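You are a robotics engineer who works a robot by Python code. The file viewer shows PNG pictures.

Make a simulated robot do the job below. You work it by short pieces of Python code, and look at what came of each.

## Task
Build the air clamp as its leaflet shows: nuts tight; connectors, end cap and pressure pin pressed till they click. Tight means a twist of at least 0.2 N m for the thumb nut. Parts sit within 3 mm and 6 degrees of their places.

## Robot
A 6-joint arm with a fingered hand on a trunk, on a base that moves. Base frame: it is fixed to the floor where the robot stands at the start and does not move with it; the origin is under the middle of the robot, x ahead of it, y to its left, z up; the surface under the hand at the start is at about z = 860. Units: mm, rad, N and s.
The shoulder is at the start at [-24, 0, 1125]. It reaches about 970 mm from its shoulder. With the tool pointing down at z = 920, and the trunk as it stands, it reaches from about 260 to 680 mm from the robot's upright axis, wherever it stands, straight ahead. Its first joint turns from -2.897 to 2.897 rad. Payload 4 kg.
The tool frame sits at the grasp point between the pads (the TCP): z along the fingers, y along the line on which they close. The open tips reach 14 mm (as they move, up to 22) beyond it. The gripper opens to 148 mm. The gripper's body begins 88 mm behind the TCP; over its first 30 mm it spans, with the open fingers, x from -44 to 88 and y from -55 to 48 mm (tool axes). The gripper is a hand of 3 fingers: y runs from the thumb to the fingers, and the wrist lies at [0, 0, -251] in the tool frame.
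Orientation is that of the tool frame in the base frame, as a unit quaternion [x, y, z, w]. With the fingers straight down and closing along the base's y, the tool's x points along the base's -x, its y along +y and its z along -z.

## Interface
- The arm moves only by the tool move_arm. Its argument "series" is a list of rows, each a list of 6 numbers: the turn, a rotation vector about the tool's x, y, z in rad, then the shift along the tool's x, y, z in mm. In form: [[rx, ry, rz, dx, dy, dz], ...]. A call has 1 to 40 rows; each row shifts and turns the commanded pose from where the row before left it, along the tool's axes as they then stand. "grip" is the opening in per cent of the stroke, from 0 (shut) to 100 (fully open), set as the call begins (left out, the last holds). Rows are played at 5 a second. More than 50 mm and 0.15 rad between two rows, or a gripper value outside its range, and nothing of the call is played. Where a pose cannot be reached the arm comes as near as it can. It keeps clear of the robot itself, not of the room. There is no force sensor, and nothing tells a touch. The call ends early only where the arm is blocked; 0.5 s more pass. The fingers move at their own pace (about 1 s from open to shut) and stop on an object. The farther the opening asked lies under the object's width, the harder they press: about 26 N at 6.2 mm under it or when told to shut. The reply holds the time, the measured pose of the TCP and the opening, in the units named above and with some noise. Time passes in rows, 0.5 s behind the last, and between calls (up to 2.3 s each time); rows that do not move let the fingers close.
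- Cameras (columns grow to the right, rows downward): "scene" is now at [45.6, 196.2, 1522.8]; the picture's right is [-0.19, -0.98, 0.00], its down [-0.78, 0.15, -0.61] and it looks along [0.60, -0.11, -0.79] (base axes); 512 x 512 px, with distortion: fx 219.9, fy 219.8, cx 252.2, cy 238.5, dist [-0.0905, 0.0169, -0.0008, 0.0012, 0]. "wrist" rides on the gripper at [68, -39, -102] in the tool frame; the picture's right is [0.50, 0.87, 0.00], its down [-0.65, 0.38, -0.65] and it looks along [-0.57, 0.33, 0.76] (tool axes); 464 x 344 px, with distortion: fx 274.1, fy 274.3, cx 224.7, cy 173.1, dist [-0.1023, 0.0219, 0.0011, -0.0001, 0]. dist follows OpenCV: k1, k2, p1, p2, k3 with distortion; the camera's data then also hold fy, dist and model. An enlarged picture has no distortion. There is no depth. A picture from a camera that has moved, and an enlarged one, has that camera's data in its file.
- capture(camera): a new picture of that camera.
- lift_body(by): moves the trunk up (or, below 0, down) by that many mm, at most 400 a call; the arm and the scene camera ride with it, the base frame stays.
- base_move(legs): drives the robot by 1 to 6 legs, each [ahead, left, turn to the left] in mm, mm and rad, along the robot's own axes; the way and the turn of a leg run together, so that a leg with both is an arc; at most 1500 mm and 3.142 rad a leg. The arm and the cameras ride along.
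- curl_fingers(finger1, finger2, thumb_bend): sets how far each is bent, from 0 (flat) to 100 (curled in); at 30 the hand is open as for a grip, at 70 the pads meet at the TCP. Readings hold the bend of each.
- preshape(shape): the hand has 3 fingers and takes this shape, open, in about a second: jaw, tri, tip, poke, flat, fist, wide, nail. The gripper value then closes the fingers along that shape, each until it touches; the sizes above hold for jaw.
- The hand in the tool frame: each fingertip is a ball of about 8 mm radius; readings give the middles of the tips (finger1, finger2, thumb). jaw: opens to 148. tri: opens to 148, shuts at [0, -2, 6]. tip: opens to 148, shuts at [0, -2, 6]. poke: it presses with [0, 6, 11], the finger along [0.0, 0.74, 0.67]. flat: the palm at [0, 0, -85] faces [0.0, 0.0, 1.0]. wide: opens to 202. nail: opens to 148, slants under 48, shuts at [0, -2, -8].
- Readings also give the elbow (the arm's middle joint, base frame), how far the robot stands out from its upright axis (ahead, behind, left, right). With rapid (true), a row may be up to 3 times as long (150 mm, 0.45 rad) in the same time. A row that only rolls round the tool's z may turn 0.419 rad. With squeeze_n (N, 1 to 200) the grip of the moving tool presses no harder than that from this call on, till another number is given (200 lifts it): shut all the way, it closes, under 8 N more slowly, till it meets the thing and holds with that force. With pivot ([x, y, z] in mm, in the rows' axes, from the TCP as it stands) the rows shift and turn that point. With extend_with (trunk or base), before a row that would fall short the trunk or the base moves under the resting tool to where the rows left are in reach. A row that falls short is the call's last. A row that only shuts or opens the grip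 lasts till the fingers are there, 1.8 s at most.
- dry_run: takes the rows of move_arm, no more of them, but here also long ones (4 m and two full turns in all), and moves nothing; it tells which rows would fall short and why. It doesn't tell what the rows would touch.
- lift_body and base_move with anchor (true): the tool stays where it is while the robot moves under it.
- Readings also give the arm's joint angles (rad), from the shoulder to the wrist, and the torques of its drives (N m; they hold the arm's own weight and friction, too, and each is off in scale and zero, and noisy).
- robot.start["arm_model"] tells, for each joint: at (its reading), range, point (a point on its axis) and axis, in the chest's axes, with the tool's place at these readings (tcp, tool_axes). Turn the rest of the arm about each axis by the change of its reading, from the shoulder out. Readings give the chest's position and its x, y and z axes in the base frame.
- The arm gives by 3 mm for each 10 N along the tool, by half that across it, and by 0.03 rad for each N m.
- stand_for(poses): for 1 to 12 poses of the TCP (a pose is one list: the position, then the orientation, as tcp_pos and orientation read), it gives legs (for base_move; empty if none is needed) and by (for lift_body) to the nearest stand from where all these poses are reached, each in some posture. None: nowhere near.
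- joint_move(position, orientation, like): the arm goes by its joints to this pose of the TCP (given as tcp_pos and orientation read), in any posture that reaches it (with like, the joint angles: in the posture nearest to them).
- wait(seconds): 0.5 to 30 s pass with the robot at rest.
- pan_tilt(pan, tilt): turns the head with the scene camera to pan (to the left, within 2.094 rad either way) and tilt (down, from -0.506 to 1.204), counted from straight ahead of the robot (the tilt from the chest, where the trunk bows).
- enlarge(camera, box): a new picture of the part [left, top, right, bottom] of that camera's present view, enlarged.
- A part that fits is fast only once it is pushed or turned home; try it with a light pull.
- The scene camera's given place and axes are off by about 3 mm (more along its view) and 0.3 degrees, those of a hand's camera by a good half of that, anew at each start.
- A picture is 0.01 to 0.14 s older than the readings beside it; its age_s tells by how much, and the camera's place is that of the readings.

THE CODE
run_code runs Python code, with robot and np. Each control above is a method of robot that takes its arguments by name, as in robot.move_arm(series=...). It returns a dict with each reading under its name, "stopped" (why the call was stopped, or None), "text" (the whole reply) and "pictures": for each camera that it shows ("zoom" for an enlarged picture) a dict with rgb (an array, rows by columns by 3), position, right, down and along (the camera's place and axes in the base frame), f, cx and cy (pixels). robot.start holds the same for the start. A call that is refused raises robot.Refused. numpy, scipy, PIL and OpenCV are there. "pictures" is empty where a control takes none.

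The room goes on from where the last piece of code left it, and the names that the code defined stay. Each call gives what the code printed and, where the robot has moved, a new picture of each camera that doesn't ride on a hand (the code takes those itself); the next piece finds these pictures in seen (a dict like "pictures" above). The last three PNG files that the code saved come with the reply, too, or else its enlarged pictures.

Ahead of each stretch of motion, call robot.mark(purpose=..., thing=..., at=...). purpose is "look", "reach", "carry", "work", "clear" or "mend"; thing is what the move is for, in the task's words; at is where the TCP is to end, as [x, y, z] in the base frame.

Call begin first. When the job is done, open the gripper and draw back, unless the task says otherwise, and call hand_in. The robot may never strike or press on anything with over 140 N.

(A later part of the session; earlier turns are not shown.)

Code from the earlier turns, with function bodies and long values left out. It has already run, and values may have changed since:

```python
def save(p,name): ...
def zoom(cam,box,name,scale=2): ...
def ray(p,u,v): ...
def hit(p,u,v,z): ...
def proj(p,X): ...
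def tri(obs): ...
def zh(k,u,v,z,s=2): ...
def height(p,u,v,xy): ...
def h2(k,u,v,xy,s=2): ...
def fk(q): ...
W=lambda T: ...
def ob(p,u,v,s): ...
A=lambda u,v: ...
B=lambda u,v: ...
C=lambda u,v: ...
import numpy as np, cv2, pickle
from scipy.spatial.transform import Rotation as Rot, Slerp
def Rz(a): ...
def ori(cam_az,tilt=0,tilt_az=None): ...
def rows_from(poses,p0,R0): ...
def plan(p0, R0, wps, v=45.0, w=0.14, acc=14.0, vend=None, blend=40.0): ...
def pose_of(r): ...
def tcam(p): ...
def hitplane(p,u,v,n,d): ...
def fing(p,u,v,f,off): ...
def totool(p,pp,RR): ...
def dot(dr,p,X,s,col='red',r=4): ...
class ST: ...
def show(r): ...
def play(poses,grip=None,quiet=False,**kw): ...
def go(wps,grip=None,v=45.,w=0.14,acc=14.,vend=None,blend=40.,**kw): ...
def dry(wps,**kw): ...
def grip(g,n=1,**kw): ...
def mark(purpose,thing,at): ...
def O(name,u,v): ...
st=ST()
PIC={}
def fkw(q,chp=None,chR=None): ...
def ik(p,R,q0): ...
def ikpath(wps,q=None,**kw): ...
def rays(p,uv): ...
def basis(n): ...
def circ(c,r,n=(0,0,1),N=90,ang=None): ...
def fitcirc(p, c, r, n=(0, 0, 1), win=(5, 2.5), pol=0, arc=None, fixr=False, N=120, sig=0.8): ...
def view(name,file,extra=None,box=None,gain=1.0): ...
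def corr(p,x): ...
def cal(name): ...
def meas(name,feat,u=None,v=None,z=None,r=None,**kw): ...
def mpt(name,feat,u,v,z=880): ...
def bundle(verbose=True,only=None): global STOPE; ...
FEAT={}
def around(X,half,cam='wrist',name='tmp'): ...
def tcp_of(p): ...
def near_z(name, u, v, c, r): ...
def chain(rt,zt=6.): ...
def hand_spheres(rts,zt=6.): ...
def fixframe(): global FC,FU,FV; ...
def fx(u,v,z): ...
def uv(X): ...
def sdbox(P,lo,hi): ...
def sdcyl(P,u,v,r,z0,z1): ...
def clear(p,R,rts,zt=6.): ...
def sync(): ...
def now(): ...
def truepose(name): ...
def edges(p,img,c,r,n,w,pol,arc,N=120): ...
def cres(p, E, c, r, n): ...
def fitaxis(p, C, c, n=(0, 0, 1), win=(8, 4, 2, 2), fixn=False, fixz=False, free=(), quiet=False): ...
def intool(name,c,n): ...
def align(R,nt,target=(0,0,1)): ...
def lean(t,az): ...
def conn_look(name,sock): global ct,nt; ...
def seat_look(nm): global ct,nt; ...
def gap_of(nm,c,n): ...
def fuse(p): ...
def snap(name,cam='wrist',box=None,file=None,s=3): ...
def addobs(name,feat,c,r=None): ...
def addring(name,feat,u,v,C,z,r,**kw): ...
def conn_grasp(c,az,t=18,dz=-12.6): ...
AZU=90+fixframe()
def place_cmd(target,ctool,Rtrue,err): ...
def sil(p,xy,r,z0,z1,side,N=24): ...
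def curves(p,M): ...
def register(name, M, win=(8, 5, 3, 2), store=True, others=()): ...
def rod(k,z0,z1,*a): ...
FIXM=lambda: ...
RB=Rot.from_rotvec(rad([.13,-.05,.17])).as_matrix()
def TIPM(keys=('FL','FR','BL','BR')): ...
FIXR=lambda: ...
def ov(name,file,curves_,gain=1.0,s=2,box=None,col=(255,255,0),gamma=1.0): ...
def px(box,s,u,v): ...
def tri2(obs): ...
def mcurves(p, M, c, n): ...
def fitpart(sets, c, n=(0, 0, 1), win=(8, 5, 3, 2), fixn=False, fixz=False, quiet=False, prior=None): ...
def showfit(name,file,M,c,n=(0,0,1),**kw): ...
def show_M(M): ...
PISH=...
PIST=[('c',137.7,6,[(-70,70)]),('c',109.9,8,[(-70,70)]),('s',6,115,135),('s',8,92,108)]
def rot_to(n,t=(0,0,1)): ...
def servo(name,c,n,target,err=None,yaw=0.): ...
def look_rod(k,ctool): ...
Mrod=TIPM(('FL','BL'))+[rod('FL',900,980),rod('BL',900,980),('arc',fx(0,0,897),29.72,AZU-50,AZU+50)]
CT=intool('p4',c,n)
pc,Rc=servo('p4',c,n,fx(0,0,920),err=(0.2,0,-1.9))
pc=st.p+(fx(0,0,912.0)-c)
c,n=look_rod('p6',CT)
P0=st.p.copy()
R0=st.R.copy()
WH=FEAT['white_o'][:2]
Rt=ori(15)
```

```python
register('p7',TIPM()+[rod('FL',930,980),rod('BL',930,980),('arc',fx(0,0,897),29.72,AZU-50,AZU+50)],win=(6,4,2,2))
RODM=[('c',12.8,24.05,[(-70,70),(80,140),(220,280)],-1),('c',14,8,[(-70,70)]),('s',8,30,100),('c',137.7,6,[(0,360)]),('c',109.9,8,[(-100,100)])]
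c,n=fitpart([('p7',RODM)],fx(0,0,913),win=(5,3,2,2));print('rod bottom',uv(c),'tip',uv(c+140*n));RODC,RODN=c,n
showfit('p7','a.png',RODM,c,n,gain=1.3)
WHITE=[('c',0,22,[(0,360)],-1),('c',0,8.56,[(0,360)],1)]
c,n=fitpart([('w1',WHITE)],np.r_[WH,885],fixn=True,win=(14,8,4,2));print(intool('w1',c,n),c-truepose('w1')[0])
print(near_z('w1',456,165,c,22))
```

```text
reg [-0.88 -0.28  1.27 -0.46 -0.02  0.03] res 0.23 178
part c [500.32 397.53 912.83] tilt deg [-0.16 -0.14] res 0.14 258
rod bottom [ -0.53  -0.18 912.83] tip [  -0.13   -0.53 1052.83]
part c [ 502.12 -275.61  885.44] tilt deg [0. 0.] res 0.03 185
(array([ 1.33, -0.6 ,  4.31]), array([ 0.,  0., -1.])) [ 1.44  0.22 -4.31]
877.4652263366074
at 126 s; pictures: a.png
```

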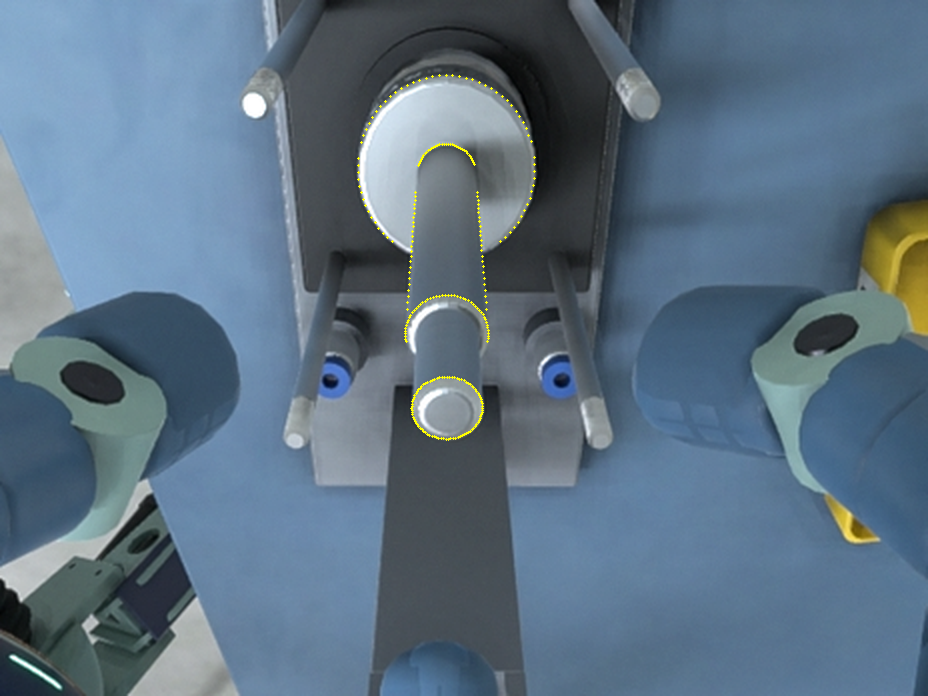

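```python
pg=st.p+[1.3,0.2,-2.0]
mark('reach','white ring',np.r_[WH,887])
play([(pg,Rt)]*5,grip=0,squeeze_n=10)
snap('w2',box=[120,65,330,222],file='b.png',s=2)
WHITEH=[('c',0,22,[(-35,35),(90,160),(200,270)],-1),('c',0,8.56,[(0,360)],1)]
c,n=fitpart([('w2',WHITEH)],np.r_[WH,885],win=(14,8,4,2));CT=intool('w2',c,n);print(CT)
```

```text
t 127.7 tcp [ 501.8 -275.3  886.8] err [-0.66  0.41 -0.2 ] rot err deg [-0.14 -0.21  0.07] w 39.8 stopped None
  tips [[23.2, 12.8, 6.1], [-23.5, 13.6, 5.7], [-0.4, -28.2, 6.5]] q [1.044, 0.576, 0.0, 1.901, 0.199, 0.607, 0.969] tau [1.13, -23.6, -0.62, -4.26, 0.02, 0.28, -0.11]
part c [ 501.76 -274.74  884.82] tilt deg [-0.71  0.22] res 0.02 146
(array([-0.19, -0.49,  2.22]), array([-0.01,  0.  , -1.  ]))
at 128 s; pictures: scene, b.png
```

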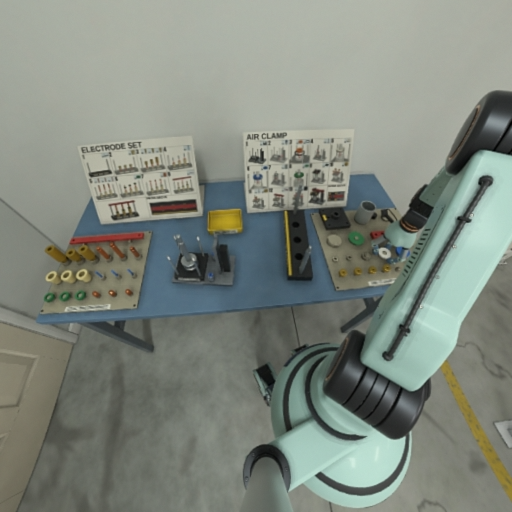

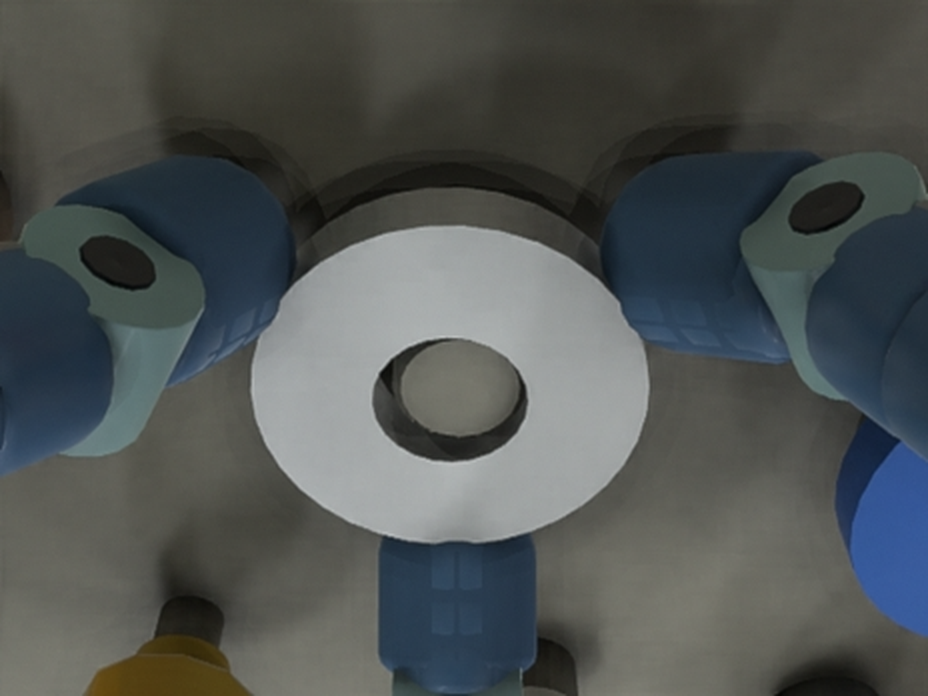

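```python
for ln in (0,1.0,1.5):
    R_=ori(AZU,ln,AZU+180)
    print(ln,[ (z,rt,clear(fx(0,0,z),R_,rt)) for z in (990,976) for rt in (27.3,33)])
```

```text
0 [(990, 27.3, [('FL', (1.5, 'f')), ('BL', (1.5, 'f')), ('FR', (24.0, 'f'))]), (990, 33, [('FL', (0.7, 'f')), ('BL', (0.7, 'f')), ('FR', (24.7, 'f'))]), (976, 27.3, [('FL', (0.4, 'f')), ('BL', (0.4, 'f')), ('FR', (24.0, 'f'))]), (976, 33, [('FL', (0.5, 'f')), ('BL', (0.5, 'f')), ('FR', (24.7, 'f'))])]
1.0 [(990, 27.3, [('FL', (1.8, 'f')), ('BL', (1.8, 'f')), ('FR', (24.0, 'f'))]), (990, 33, [('FL', (0.9, 'f')), ('BL', (0.9, 'f')), ('FR', (24.7, 'f'))]), (976, 27.3, [('FL', (0.8, 'f')), ('BL', (0.8, 'f')), ('FR', (24.0, 'f'))]), (976, 33, [('FL', (0.8, 'f')), ('BL', (0.8, 'f')), ('FR', (24.7, 'f'))])]
1.5 [(990, 27.3, [('FL', (2.0, 'f')), ('BL', (2.0, 'f')), ('FR', (24.0, 'f'))]), (990, 33, [('FL', (1.1, 'f')), ('BL', (1.1, 'f')), ('post', (24.7, 'f'))]), (976, 27.3, [('FL', (1.0, 'f')), ('BL', (1.0, 'f')), ('FR', (24.0, 'f'))]), (976, 33, [('FL', (0.9, 'f')), ('BL', (0.9, 'f')), ('post', (24.7, 'f'))])]
at 128 s; pictures: none, as the robot has not moved
```

```python
Rf=RB@ori(AZU,1.0,AZU+180)
tip=fx(-0.2,-0.4,0)
tgt=np.r_[tip[:2],1041]-ori(AZU,1.0,AZU+180)@CT[0]-[-0.2,0,-2.0]
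mark('carry','white ring',tgt)
P0=st.p.copy()
poses=[(P0+[0,0,3],Rt),(P0+[0,0,10],Rt)]
poses+=plan(poses[-1][0],Rt,[(P0+[0,0,60],Rt),(np.r_[545,-120,1080],ori(30)),(np.r_[565,150,1095],ori(60)),(np.r_[tgt[:2],1098],Rf),(np.r_[tgt[:2],1074],Rf)],v=46,acc=14,vend=9,blend=30)
poses+=plan(poses[-1][0],Rf,[(tgt,Rf)],v=7,acc=7,vend=4)
print(len(poses),tgt)
play(poses)
snap('w3',box=[120,65,330,222],file='a.png',s=2)
snap('w3f',box=[100,10,360,205],file='b.png',s=2)
```

```text
28 [ 500.77  397.06 1045.22]
t 133.6 tcp [ 502.2  397.9 1042.7] err [ 1.43  0.84 -2.52] rot err deg [0.06 0.12 0.08] w 39.6 stopped None
  tips [[22.5, 12.9, 5.8], [-24.2, 13.7, 5.2], [-0.6, -27.7, 5.1]] q [-0.454, 0.342, 0.0, 1.665, -0.052, 1.0, 1.457] tau [-0.57, -23.82, -0.26, -5.16, -0.04, 0.05, -0.14]
at 134 s; pictures: scene, a.png, b.png
```

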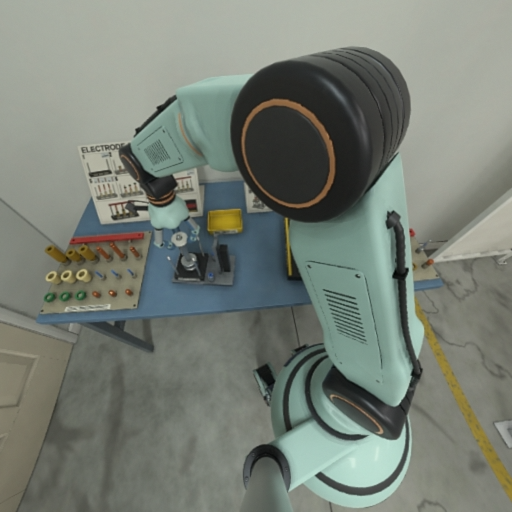

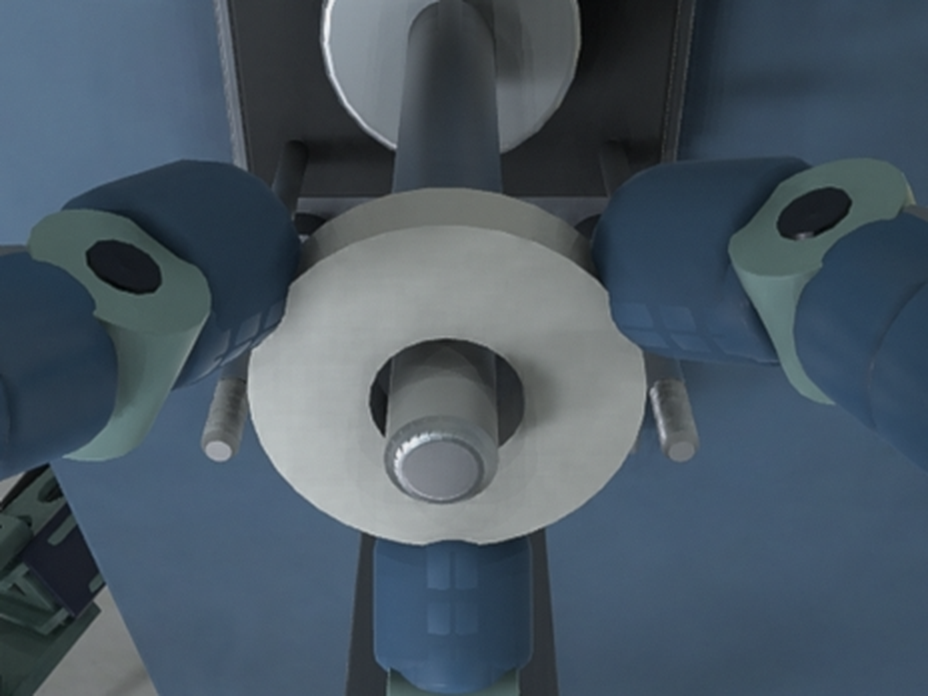

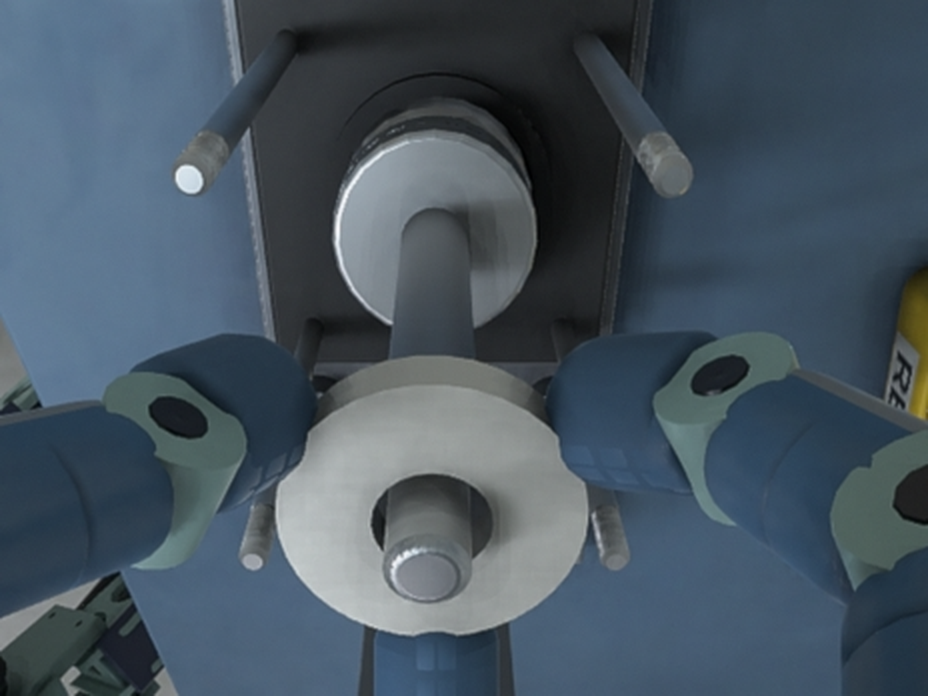

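```python
def ring_on_rod(k,M,CT):
    register(k+'f',TIPM()+[rod('FL',930,980),rod('BL',930,980),('arc',fx(0,0,897),29.72,AZU-50,AZU+50)],win=(6,4,2,2))
    pt,Rr=truepose(k)
    cr,nr=fitpart([(k+'f',[('s',8,35,75)]),(k,[('c',137.7,6,[(0,360)])])],RODC,RODN,win=(6,4,2,2),fixn=True,fixz=True)
    c,n=fitpart([(k,M)],pt+Rr@CT[0],Rr@CT[1],win=(8,4,2,2))
    print('rod tip',uv(cr+140*nr),'ring',uv(c),'tool',intool(k,c,n),'err',pt-st.p)
    return c,n,cr,nr
WHITER=[('c',0,22,[(-35,35),(90,160),(200,270)],-1),('c',0,8.56,[(-110,110)],1)]
c,n,cr,nr=ring_on_rod('w3',WHITER,CT)
showfit('w3','a.png',WHITER,c,n)
```

```text
reg [-0.32  0.55  0.78 -0.52 -0.03  0.24] res 0.24 178
part c [500.42 397.41 912.83] tilt deg [-0.16 -0.14] res 0.24 141
part c [ 500.66  397.41 1040.83] tilt deg [-0.01 -1.32] res 0.23 111
rod tip [  -0.03   -0.42 1052.83] ring [  -0.45    0.17 1040.83] tool (array([-0.25, -0.82,  1.91]), array([-0.,  0., -1.])) err [ 0.7   0.03 -2.48]
at 134 s; pictures: a.png
```

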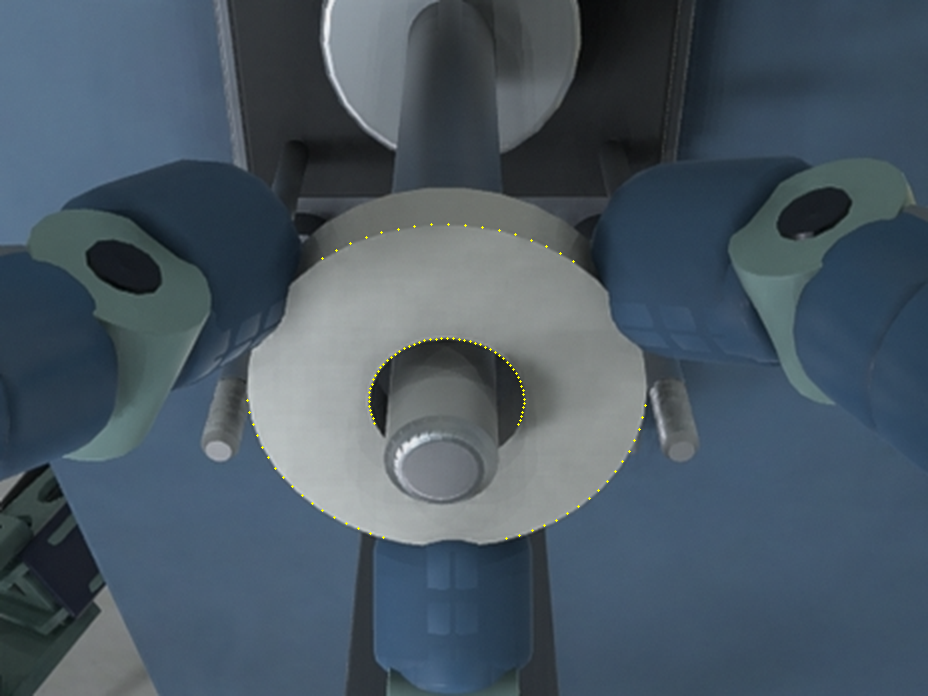

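```python
d=(cr+(1026-cr[2])*nr/nr[2]-c)*[1,1,0]
P0=st.p+d
end=P0+[0,0,-62]
mark('carry','white ring',end)
poses=[(P0+[0,0,-z],st.R) for z in (3,6,9,12,16,22,31,41,51,58,62)]
play(poses)
snap('w4',box=[120,65,330,222],file='a.png',s=2)
snap('w4w',file='b.png',s=2)
pt,Rr=truepose('w4');c,n=fitpart([('w4',WHITER)],pt+Rr@CT[0],Rr@CT[1],win=(8,4,2,2));print(uv(c),intool('w4',c,n))
```

```text
t 136.1 tcp [500.5 396.9 980.3] err [ 0.28  0.13 -2.92] rot err deg [0.06 0.12 0.08] w 39.2 stopped None
  tips [[22.5, 12.9, 5.8], [-24.2, 13.7, 5.2], [-0.6, -26.4, 4.9]] q [-0.447, 0.419, 0.0, 1.738, -0.058, 0.85, 1.463] tau [-0.97, -24.27, -0.5, -4.63, -0.01, 0.22, -0.12]
part c [500.03 397.16 978.79] tilt deg [-0.12 -1.06] res 0.04 89
[ -0.12  -0.42 978.79] (array([-0.28, -0.71,  2.07]), array([ 0., -0., -1.]))
at 136 s; pictures: scene, a.png, b.png
```

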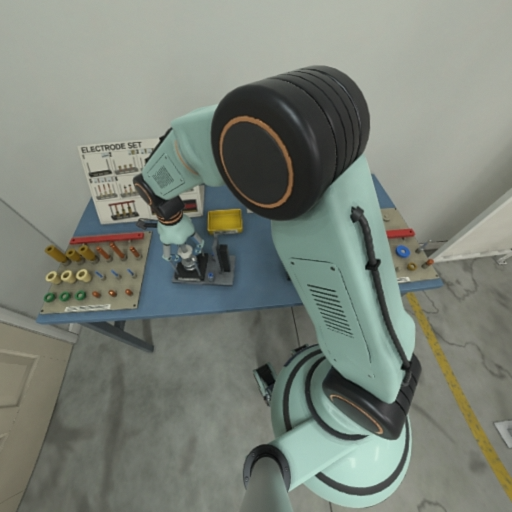

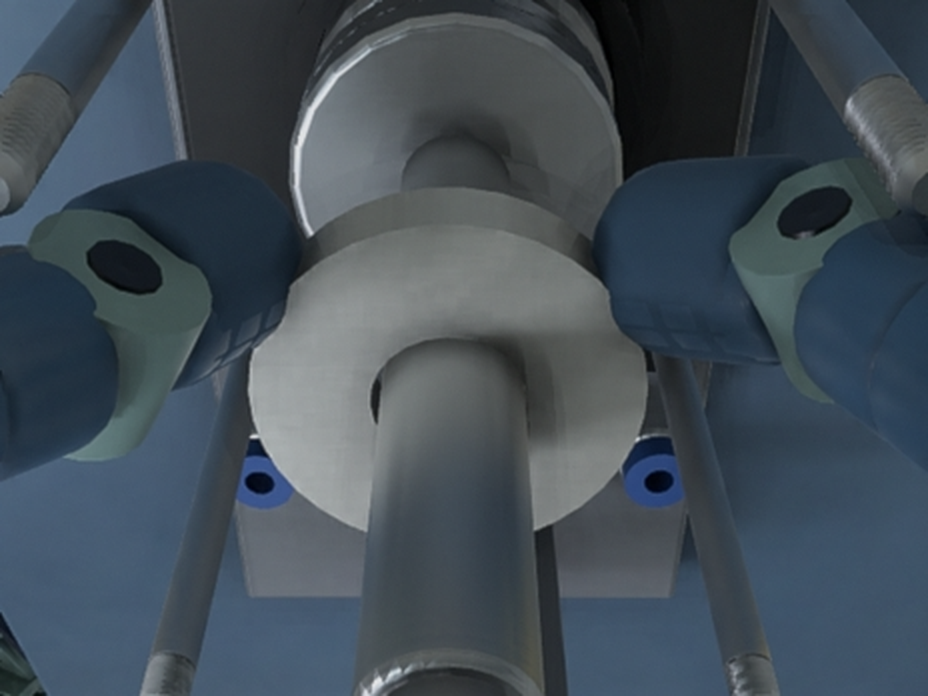

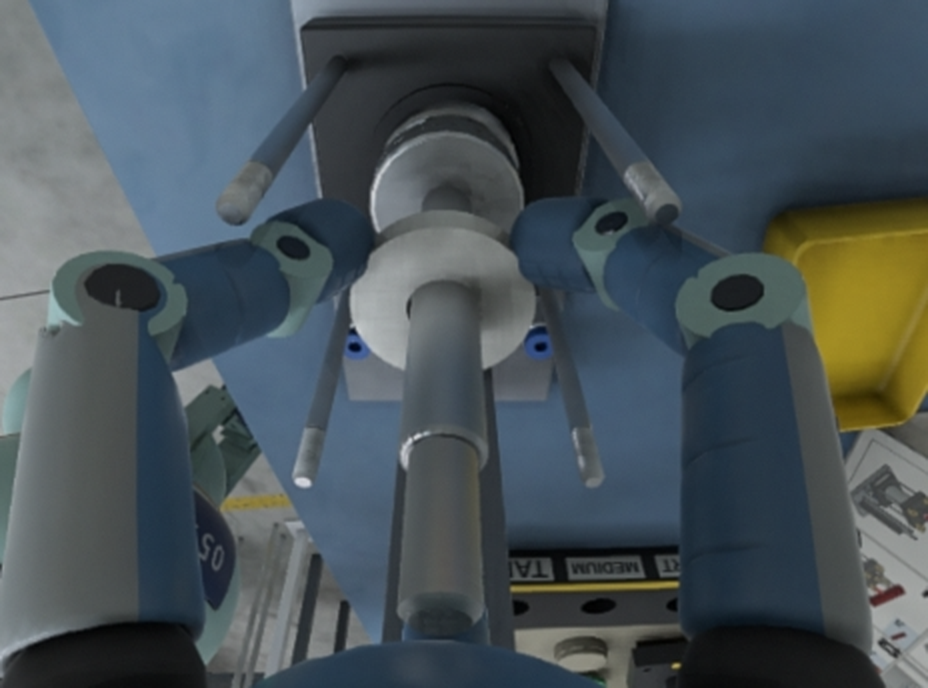

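```python
P0=st.p.copy();R0=st.R.copy()
mark('clear','white ring',np.r_[P0[:2],1088])
play([(P0,R0)]*2+plan(P0,R0,[(np.r_[P0[:2],1088],R0)],v=30,acc=10,vend=20),grip=42)
snap('w5',box=[100,10,360,205],file='a.png',s=2)
def stack_check(k,M,z0,show=True):
    register(k,TIPM()+[rod('FL',930,980),rod('BL',930,980),('arc',fx(0,0,897),29.72,AZU-50,AZU+50)],win=(6,4,2,2))
    cr,nr=fitpart([(k,[('s',8,60,100),('c',137.7,6,[(0,360)]),('c',109.9,8,[(-100,100)])])],RODC,RODN,win=(5,3,2,2),fixz=True);print('rod tip',uv(cr+140*nr),'bottom',uv(cr))
    c,n=fitpart([(k,M)],fx(-0.3,-0.2,z0),win=(8,4,2,2));print('ring',uv(c))
    if show:showfit(k,'a.png',M,c,n)
stack_check('w5',[('c',0,22,[(-150,150)],-1),('c',0,8.56,[(-60,60)],1)],935)
```

```text
t 138.6 tcp [ 502.5  395.  1086. ] err [ 2.28 -1.77 -2.  ] rot err deg [0.11 0.01 0.02] w 63.2 stopped None
  tips [[34.3, 19.2, 4.7], [-33.4, 19.4, 6.5], [-0.3, -39.1, 5.2]] q [-0.454, 0.293, 0.0, 1.606, -0.049, 1.107, 1.452] tau [-1.17, -21.88, -0.21, -5.87, -0.18, 0.2, -0.07]
reg [-0.25  0.66  0.78 -0.35  0.07 -0.03] res 0.23 177
part c [499.65 396.55 912.83] tilt deg [0.   0.14] res 0.04 164
rod tip [   0.18   -0.76 1052.83] bottom [  0.53  -0.73 912.83]
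part c [499.26 396.79 935.14] tilt deg [0.21 0.22] res 0.15 96
ring [  0.33  -1.15 935.14]
at 139 s; pictures: scene, a.png
```

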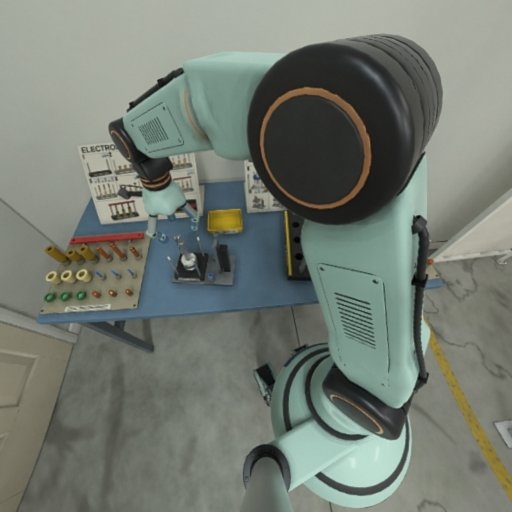

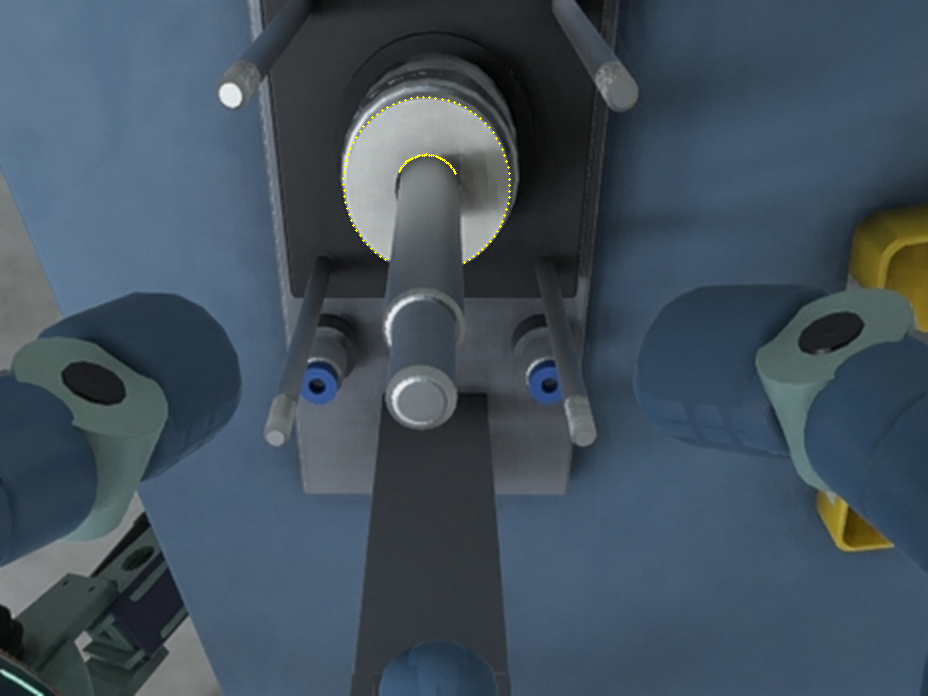

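```python
BL_=FEAT['blue_o'][:2]
Rt=ori(45)
mark('reach','blue ring',np.r_[BL_,887])
go([(np.r_[565,45,1088],ori(65)),(np.r_[BL_+[8,25],1015],Rt),(np.r_[BL_+[0,-0.3],955],Rt),(np.r_[BL_+[0,-0.3],888],Rt)],grip=44,v=48,acc=16,vend=7)
snap('b1',box=[120,65,330,222],file='b.png',s=2)
BLUE=[('c',0,24.2,[(0,360)]),('c',0,8.56,[(0,360)],1)]
c,n=fitpart([('b1',BLUE)],np.r_[BL_,885],fixn=True,win=(14,8,4,2));print(intool('b1',c,n),c-truepose('b1')[0])
showfit('b1','b.png',BLUE,c,n,gain=1.4)
snap('b1w',file='a.png',s=2)
```

```text
t 143.5 tcp [ 503.5 -349.1  886.7] err [-0.38  0.15 -1.3 ] rot err deg [-0.03  0.23 -0.07] w 66.0 stopped None
  tips [[35.1, 19.6, 4.6], [-34.7, 19.4, 6.2], [0.0, -40.7, 5.6]] q [1.147, 0.684, 0.0, 1.7, 0.18, 0.714, 0.372] tau [1.13, -27.61, -0.39, -4.72, 0.05, 0.09, -0.18]
part c [ 504.51 -349.4   885.5 ] tilt deg [0. 0.] res 0.00 185
(array([0.17, 0.9 , 1.72]), array([-0., -0., -1.])) [ 0.38 -0.82 -1.72]
at 143 s; pictures: scene, b.png, a.png
```

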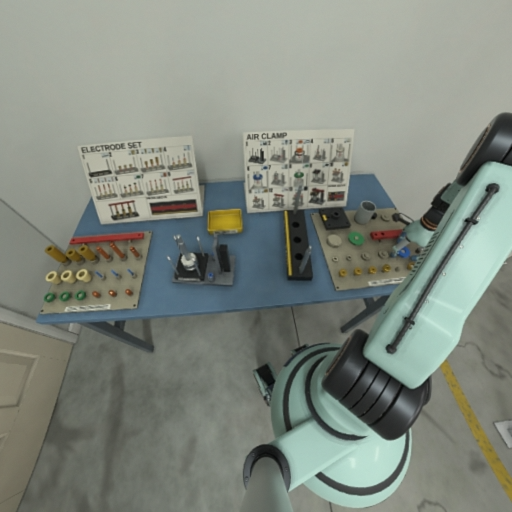

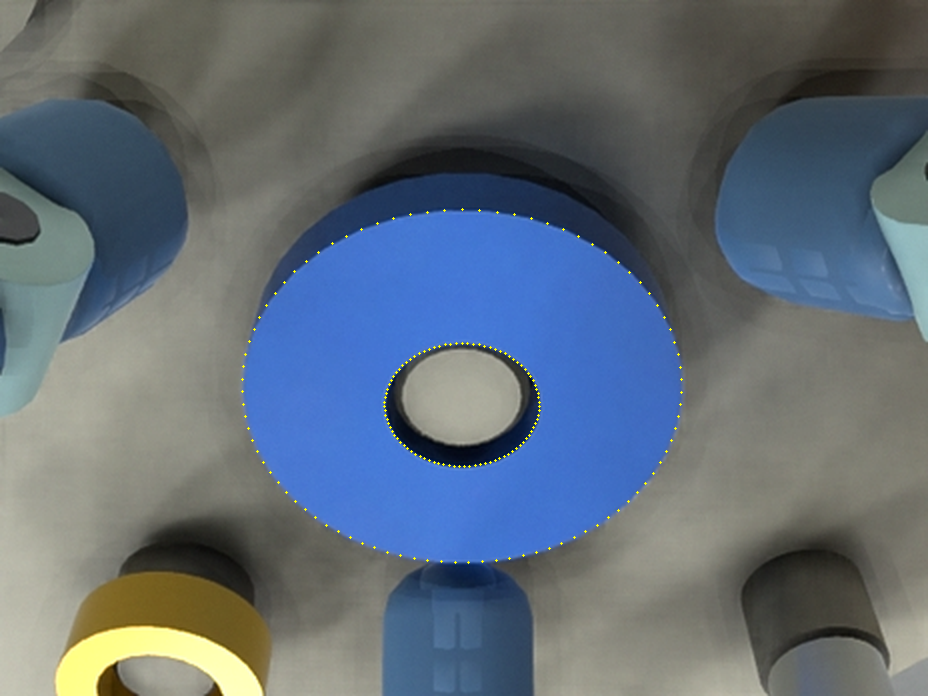

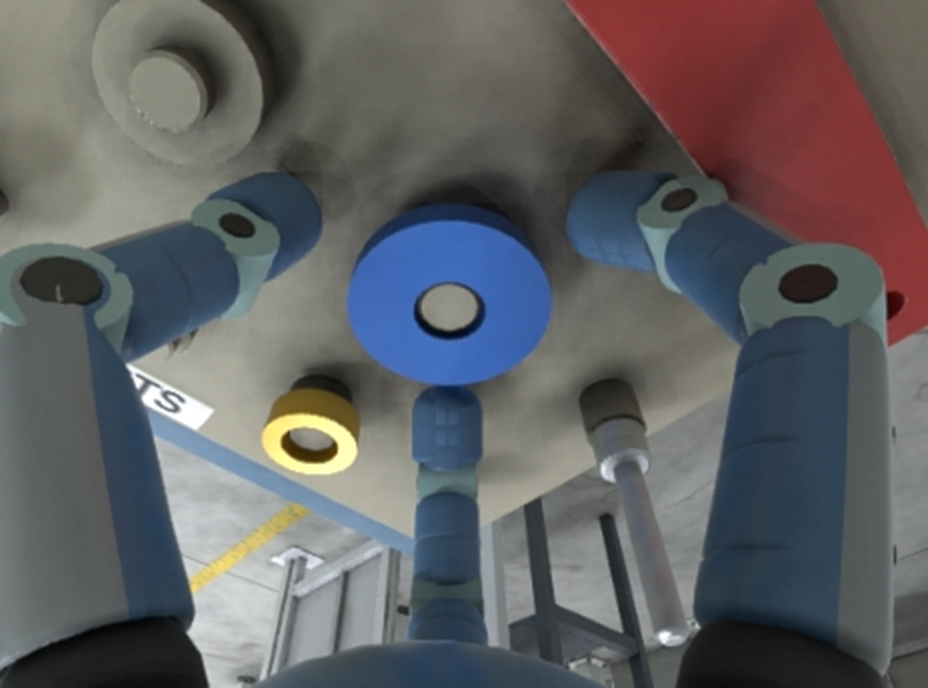

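```python
snap('b1g',box=[235,175,435,335],file='c.png',s=2)
pg=st.p+[0.3,-0.6,0.2]
play([(pg,Rt)]*5,grip=0,squeeze_n=10)
snap('b2',box=[120,65,330,222])
BLUEH=[('c',0,24.2,[(-35,35),(90,160),(200,270)]),('c',0,8.56,[(0,360)],1)]
c,n=fitpart([('b2',BLUEH)],np.r_[BL_,885],win=(14,8,4,2));CT=intool('b2',c,n);print(CT)
assert np.linalg.norm(CT[0][:2])<2.5 and 42<st.r['width']<48
tip=fx(0.2,-0.75,0)
tgt=np.r_[tip[:2],1041]-ori(AZU,1.0,AZU+180)@CT[0]-[0.4,0,-2.3]
mark('carry','blue ring',tgt)
P0=st.p.copy()
poses=[(P0+[0,0,3],Rt),(P0+[0,0,10],Rt)]
poses+=plan(poses[-1][0],Rt,[(P0+[0,0,70],Rt),(np.r_[545,-160,1070],ori(50)),(np.r_[565,150,1095],ori(70)),(np.r_[tgt[:2],1098],Rf),(np.r_[tgt[:2],1074],Rf)],v=46,acc=14,vend=9,blend=30)
poses+=plan(poses[-1][0],Rf,[(tgt,Rf)],v=7,acc=7,vend=4)
play(poses)
snap('b3',box=[120,65,330,222],s=2)
snap('b3f',box=[100,10,360,205],file='b.png',s=2)
BLUER=[('c',0,24.2,[(-35,35),(90,160),(200,270)]),('c',0,8.56,[(-110,110)],1)]
RODC,RODN=fx(0.3,-0.75,912.83),np.array([0,0,1.])
c,n,cr,nr=ring_on_rod('b3',BLUER,CT)
showfit('b3','a.png',BLUER,c,n)
```

```text
t 145.6 tcp [ 503.3 -350.1  887. ] err [-0.88 -0.25 -1.2 ] rot err deg [-0.03  0.23 -0.07] w 44.5 stopped None
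  tips [[25.3, 15.5, 4.5], [-25.3, 13.7, 4.3], [-0.5, -28.9, 4.4]] q [1.148, 0.686, 0.0, 1.696, 0.18, 0.714, 0.37] tau [1.13, -27.15, -0.5, -4.65, 0.1, 0.24, -0.12]
part c [ 504.97 -348.74  885.55] tilt deg [0.14 0.45] res 0.01 146
(array([ 1.23, -0.62,  1.32]), array([ 0.  , -0.01, -1.  ]))
t 152.0 tcp [ 499.   394.2 1042.4] err [-0.03 -1.29 -2.19] rot err deg [0.21 0.32 0.08] w 44.7 stopped None
  tips [[24.5, 16.0, 5.3], [-25.3, 15.1, 6.1], [-0.5, -28.9, 4.4]] q [-0.452, 0.335, 0.0, 1.679, -0.047, 0.997, 1.454] tau [-0.97, -23.0, -0.75, -5.77, -0.08, 0.09, -0.07]
reg [-0.42 -0.08  0.57 -0.48  0.01 -0.09] res 0.24 182
part c [499.66 396.66 912.83] tilt deg [0. 0.] res 0.22 125
part c [ 498.93  395.34 1040.84] tilt deg [ 0.44 -2.42] res 0.02 104
rod tip [   0.42   -0.74 1052.83] ring [   1.81   -1.3  1040.84] tool (array([1.02, 0.05, 1.49]), array([-0.01,  0.02, -1.  ])) err [-0.74 -0.97 -2.28]
at 152 s; pictures: scene, c.png, b.png, a.png
```

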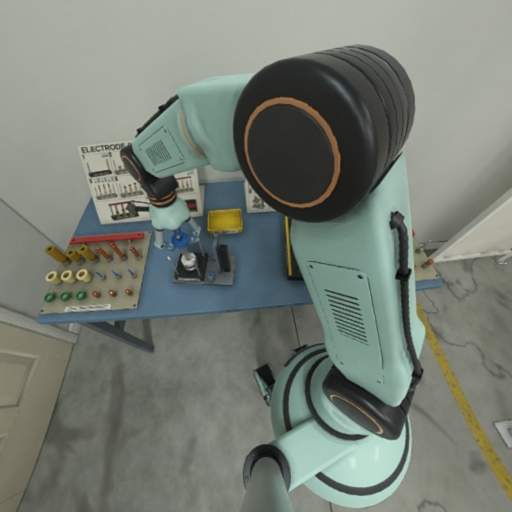

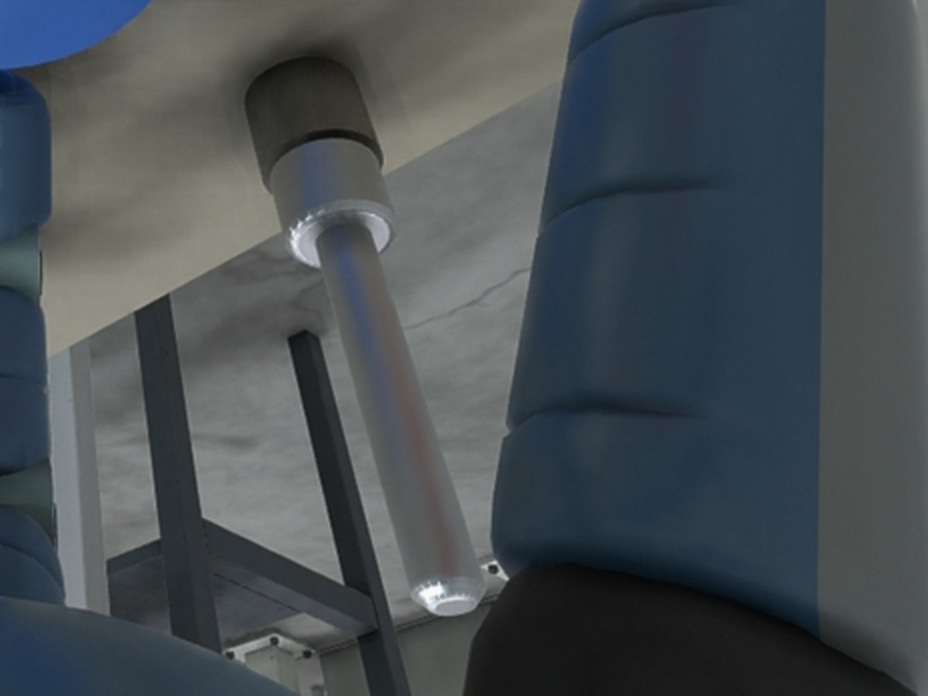

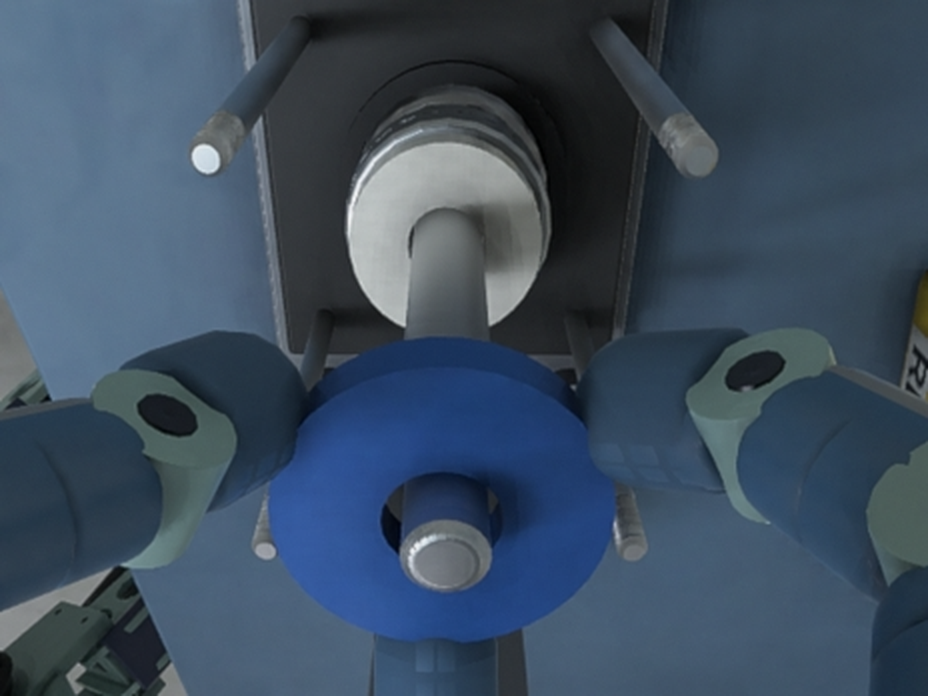

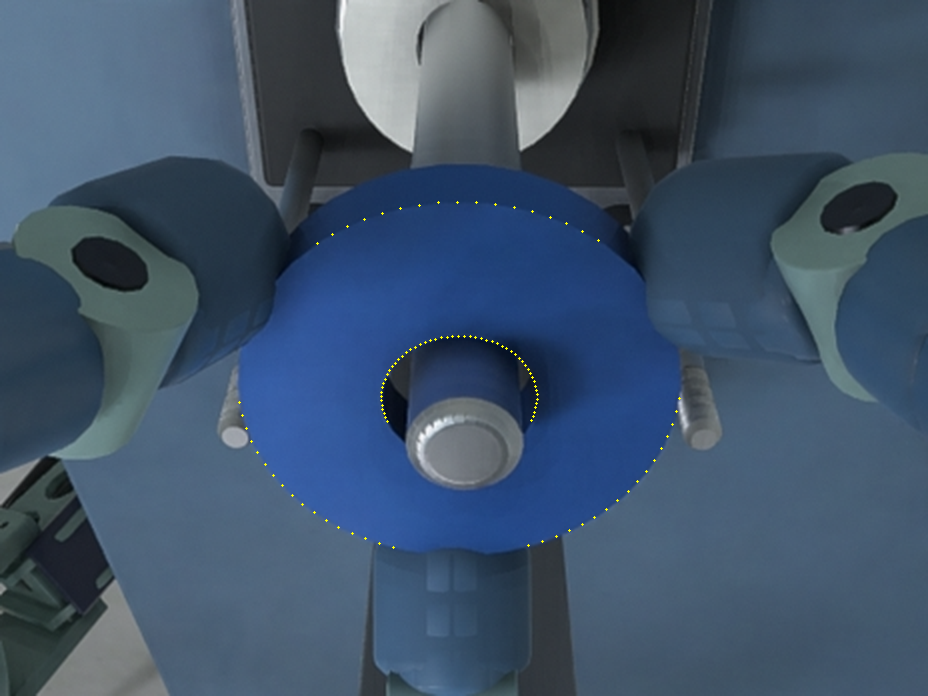

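```python
d=(cr+(1026-cr[2])*nr/nr[2]-(c-6*n))*[1,1,0]*0.8
P0=st.p+d
end=P0+[0,0,-62]
mark('carry','blue ring',end)
poses=[(P0+[0,0,-z],st.R) for z in (3,6,9,12,16,22,31,41,51,58,62)]
play(poses)
snap('b4',box=[120,65,330,222],file='a.png',s=2)
pt,Rr=truepose('b4');c,n=fitpart([('b4',BLUER)],pt+Rr@CT[0],Rr@CT[1],win=(8,4,2,2));print(uv(c),intool('b4',c,n))
```

```text
t 154.6 tcp [500.1 396.4 978.2] err [ 0.45  0.06 -4.39] rot err deg [0.21 0.32 0.08] w 44.5 stopped None
  tips [[26.0, 14.6, 5.8], [-24.2, 14.0, 6.0], [-0.5, -28.9, 4.4]] q [-0.447, 0.424, 0.0, 1.737, -0.052, 0.85, 1.457] tau [-1.04, -24.06, -0.43, -5.0, 0.03, -0.09, -0.06]
part c [500.54 398.63 978.36] tilt deg [ 0.49 -1.75] res 0.02 105
[ -1.64  -0.1  978.36] (array([ 1.68, -0.16,  1.18]), array([-0.  ,  0.01, -1.  ]))
at 155 s; pictures: scene, a.png
```

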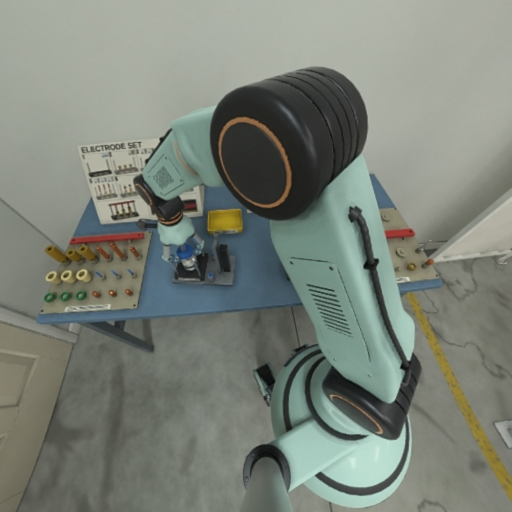

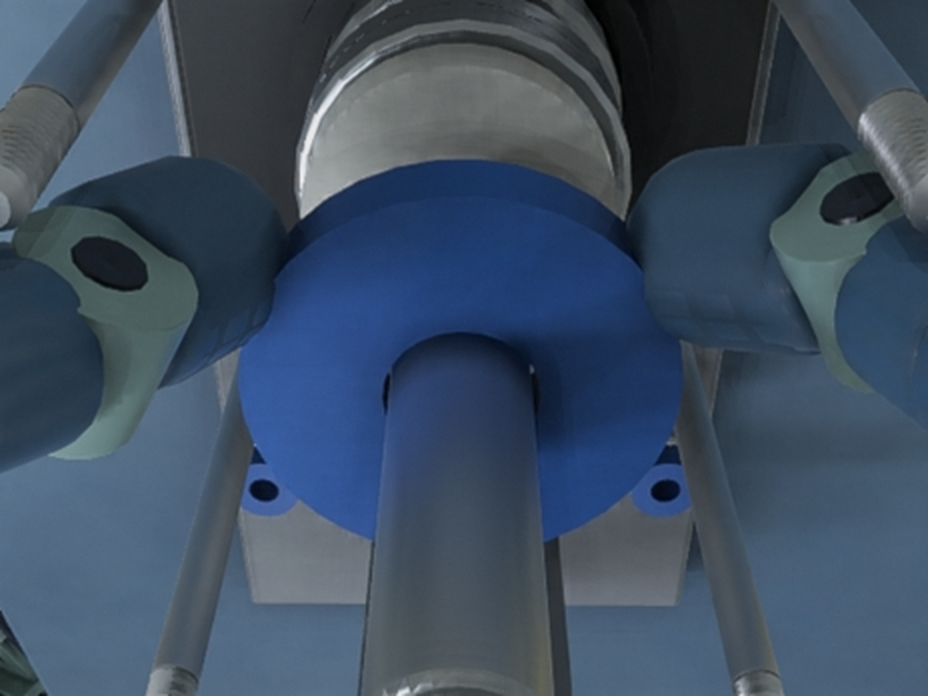

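```python
P0=st.p.copy();R0=st.R.copy()
mark('clear','blue ring',np.r_[P0[:2],1088])
play([(P0,R0)]*2+plan(P0,R0,[(np.r_[P0[:2],1088],R0)],v=30,acc=10,vend=20),grip=43)
snap('b5',box=[100,10,360,205],file='a.png',s=2)
stack_check('b5',[('c',0,24.2,[(-150,150)]),('c',0,8.56,[(-60,60)])],943)
snap('leaf',cam='scene',box=[240,125,356,215],file='b.png',s=2)
```

```text
t 157.1 tcp [ 500.2  395.6 1086. ] err [ 0.55 -0.74 -2.  ] rot err deg [0.26 0.48 0.08] w 62.7 stopped None
  tips [[35.1, 20.3, 6.0], [-34.2, 19.7, 6.0], [-0.3, -38.8, 5.1]] q [-0.456, 0.293, 0.0, 1.609, -0.044, 1.107, 1.452] tau [-1.28, -23.23, -0.48, -5.57, -0.14, 0.21, -0.11]
reg [ 0.12 -0.05  0.95 -0.35  0.19  0.13] res 0.23 173
part c [499.64 396.6  912.83] tilt deg [0.07 0.15] res 0.18 172
rod tip [   0.08   -0.63 1052.83] bottom [  0.47  -0.75 912.83]
part c [499.23 398.03 944.02] tilt deg [-0.1  -0.51] res 0.01 101
ring [ -0.89  -1.33 944.02]
at 157 s; pictures: scene, a.png, b.png
```

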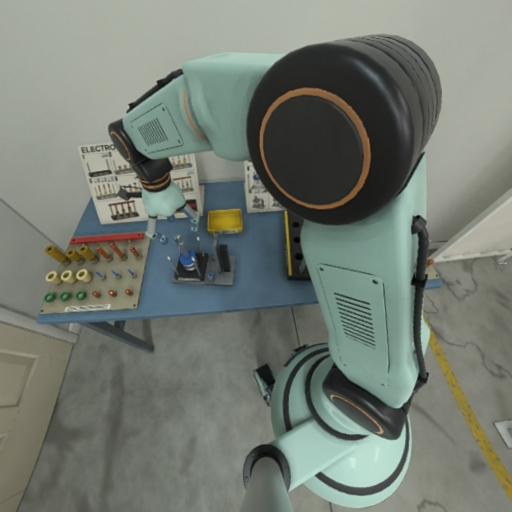

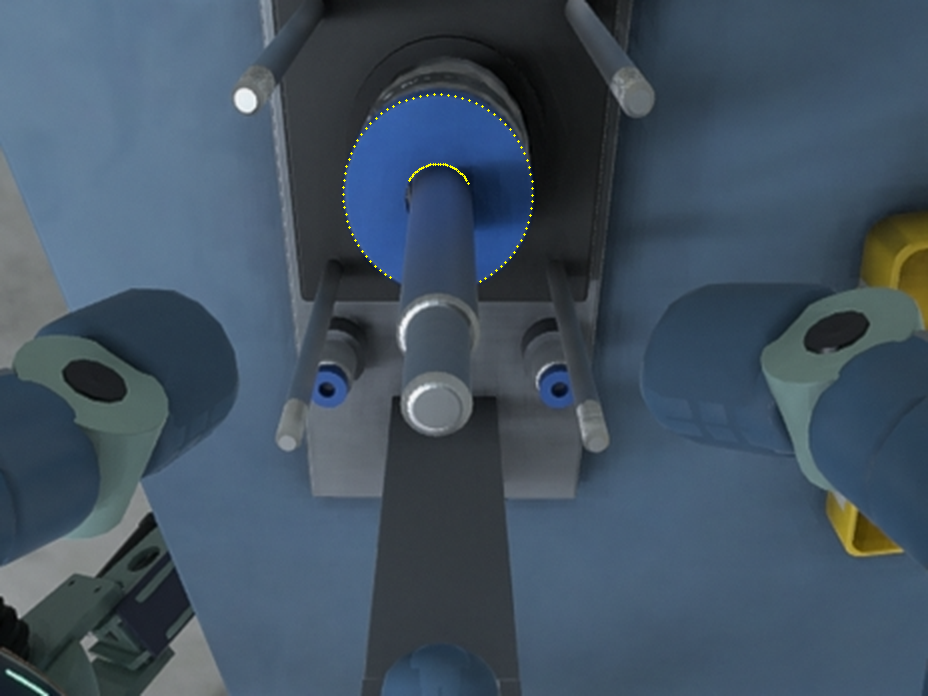

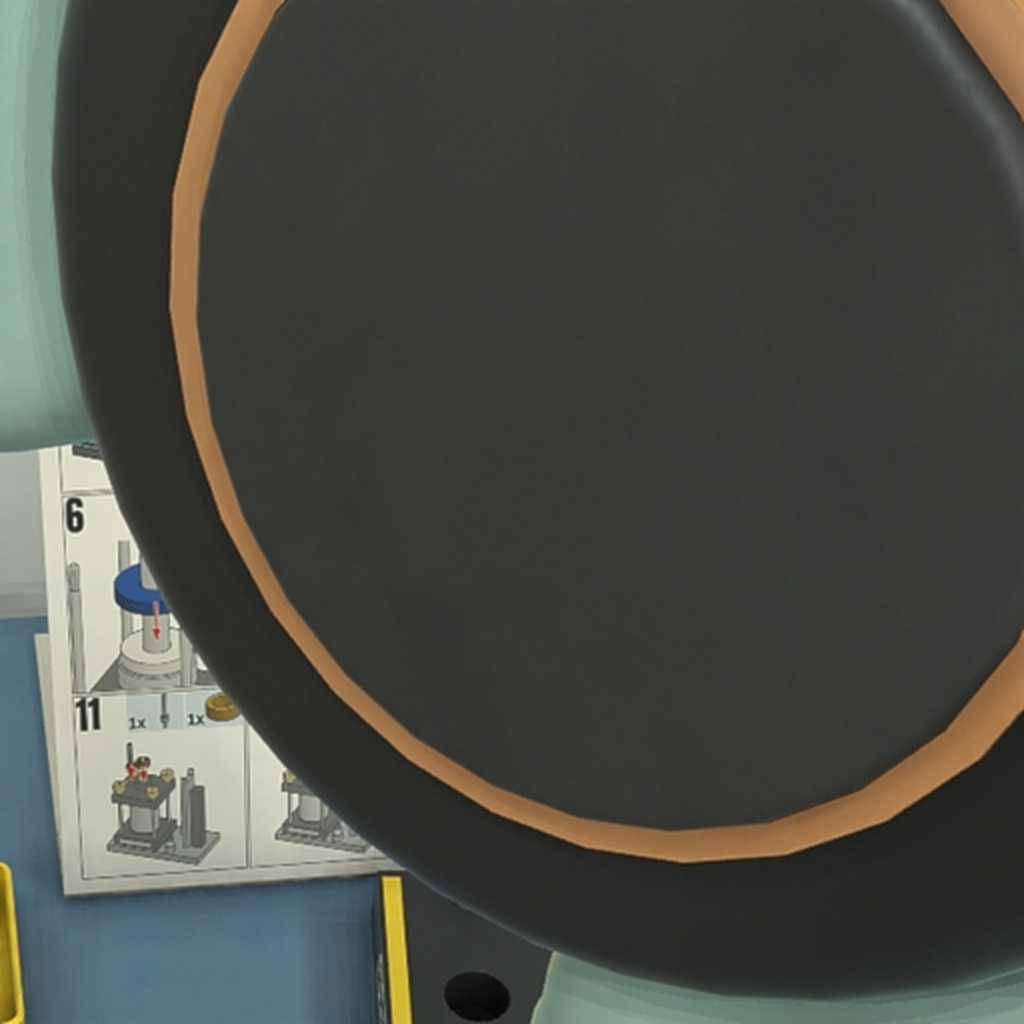

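```python
snap('sc',cam='scene');p=cal('sc')
bl=hit(p,246.5,212,866);br=hit(p,346.5,207,866);print(bl,br,np.linalg.norm(bl-br))
for z in (1000,1030,1060,1090):
    tl=hit(p,242.5,131.5,z);tr=hit(p,353,129.5,z);print(z,tl,tr,np.linalg.norm(tl-tr))
pb=cal('b5');c,n=fitpart([('b5',[('c',0,24.3,[(-150,150)]),('c',0,8.56,[(-60,60)])])],fx(-.5,-1.3,942.8),fixz=True,fixn=True,win=(4,2,2));print(uv(c));BLUEC=c
```

```text
[746.64 200.93 866.  ] [ 746.86 -220.97  866.  ] 421.89777589146274
1000 [1140.15  194.96 1000.  ] [1138.49 -346.73 1000.  ] 541.7002248154046
1030 [1082.77  196.6  1030.  ] [1081.21 -314.17 1030.  ] 510.7742266776712
1060 [1025.39  198.24 1060.  ] [1023.92 -281.61 1060.  ] 479.8482285399379
1090 [ 968.    199.88 1090.  ] [ 966.63 -249.04 1090.  ] 448.9222304022046
part c [499.18 397.68 942.8 ] tilt deg [0. 0.] res 0.01 101
[ -0.54  -1.34 942.8 ]
at 157 s; pictures: none, as the robot has not moved
```

```python
TU=FEAT['tube_o'][:2]
Rt=ori(15,1.5,195)
mark('reach','grey tube',np.r_[TU,946])
go([(np.r_[575,45,1088],ori(50)),(np.r_[TU+[-12,25],1030],Rt),(np.r_[TU+[-0.5,0],985],Rt),(np.r_[TU+[-0.5,0],948.5],Rt)],grip=54,v=48,acc=16,vend=7,blend=30)
snap('u1',box=[110,20,340,222],s=2)
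TUBE=[('c',0,28.95,[(0,360)],-1),('c',0,24.95,[(0,360)],1)]
c,n=fitpart([('u1',TUBE)],np.r_[TU,947.2],fixn=True,win=(14,8,4,2));print(intool('u1',c,n),c-truepose('u1')[0])
showfit('u1','b.png',TUBE+[('c',-70,28.95,[(-60,60)])],c,n,gain=1.2)
snap('u1w',file='a.png',s=2)
snap('leaf',cam='scene',box=[240,125,356,215],file='c.png',s=2.5)
```

```text
t 161.6 tcp [ 670.6 -254.8  943.9] err [-0.43 -1.34 -4.6 ] rot err deg [-0.2   0.27  0.05] w 79.7 stopped None
  tips [[41.0, 23.8, 7.2], [-40.8, 23.9, 5.7], [0.4, -48.2, 6.1]] q [0.855, 0.724, 0.0, 1.344, 0.138, 0.974, 1.248] tau [1.22, -30.53, -0.69, -5.23, -0.02, 0.05, -0.1]
part c [ 671.73 -253.97  946.66] tilt deg [0. 0.] res 0.02 185
(array([-0.11, -1.  , -2.15]), array([ 0.02, -0.01, -1.  ])) [0.1  0.99 2.15]
at 162 s; pictures: scene, b.png, a.png, c.png
```

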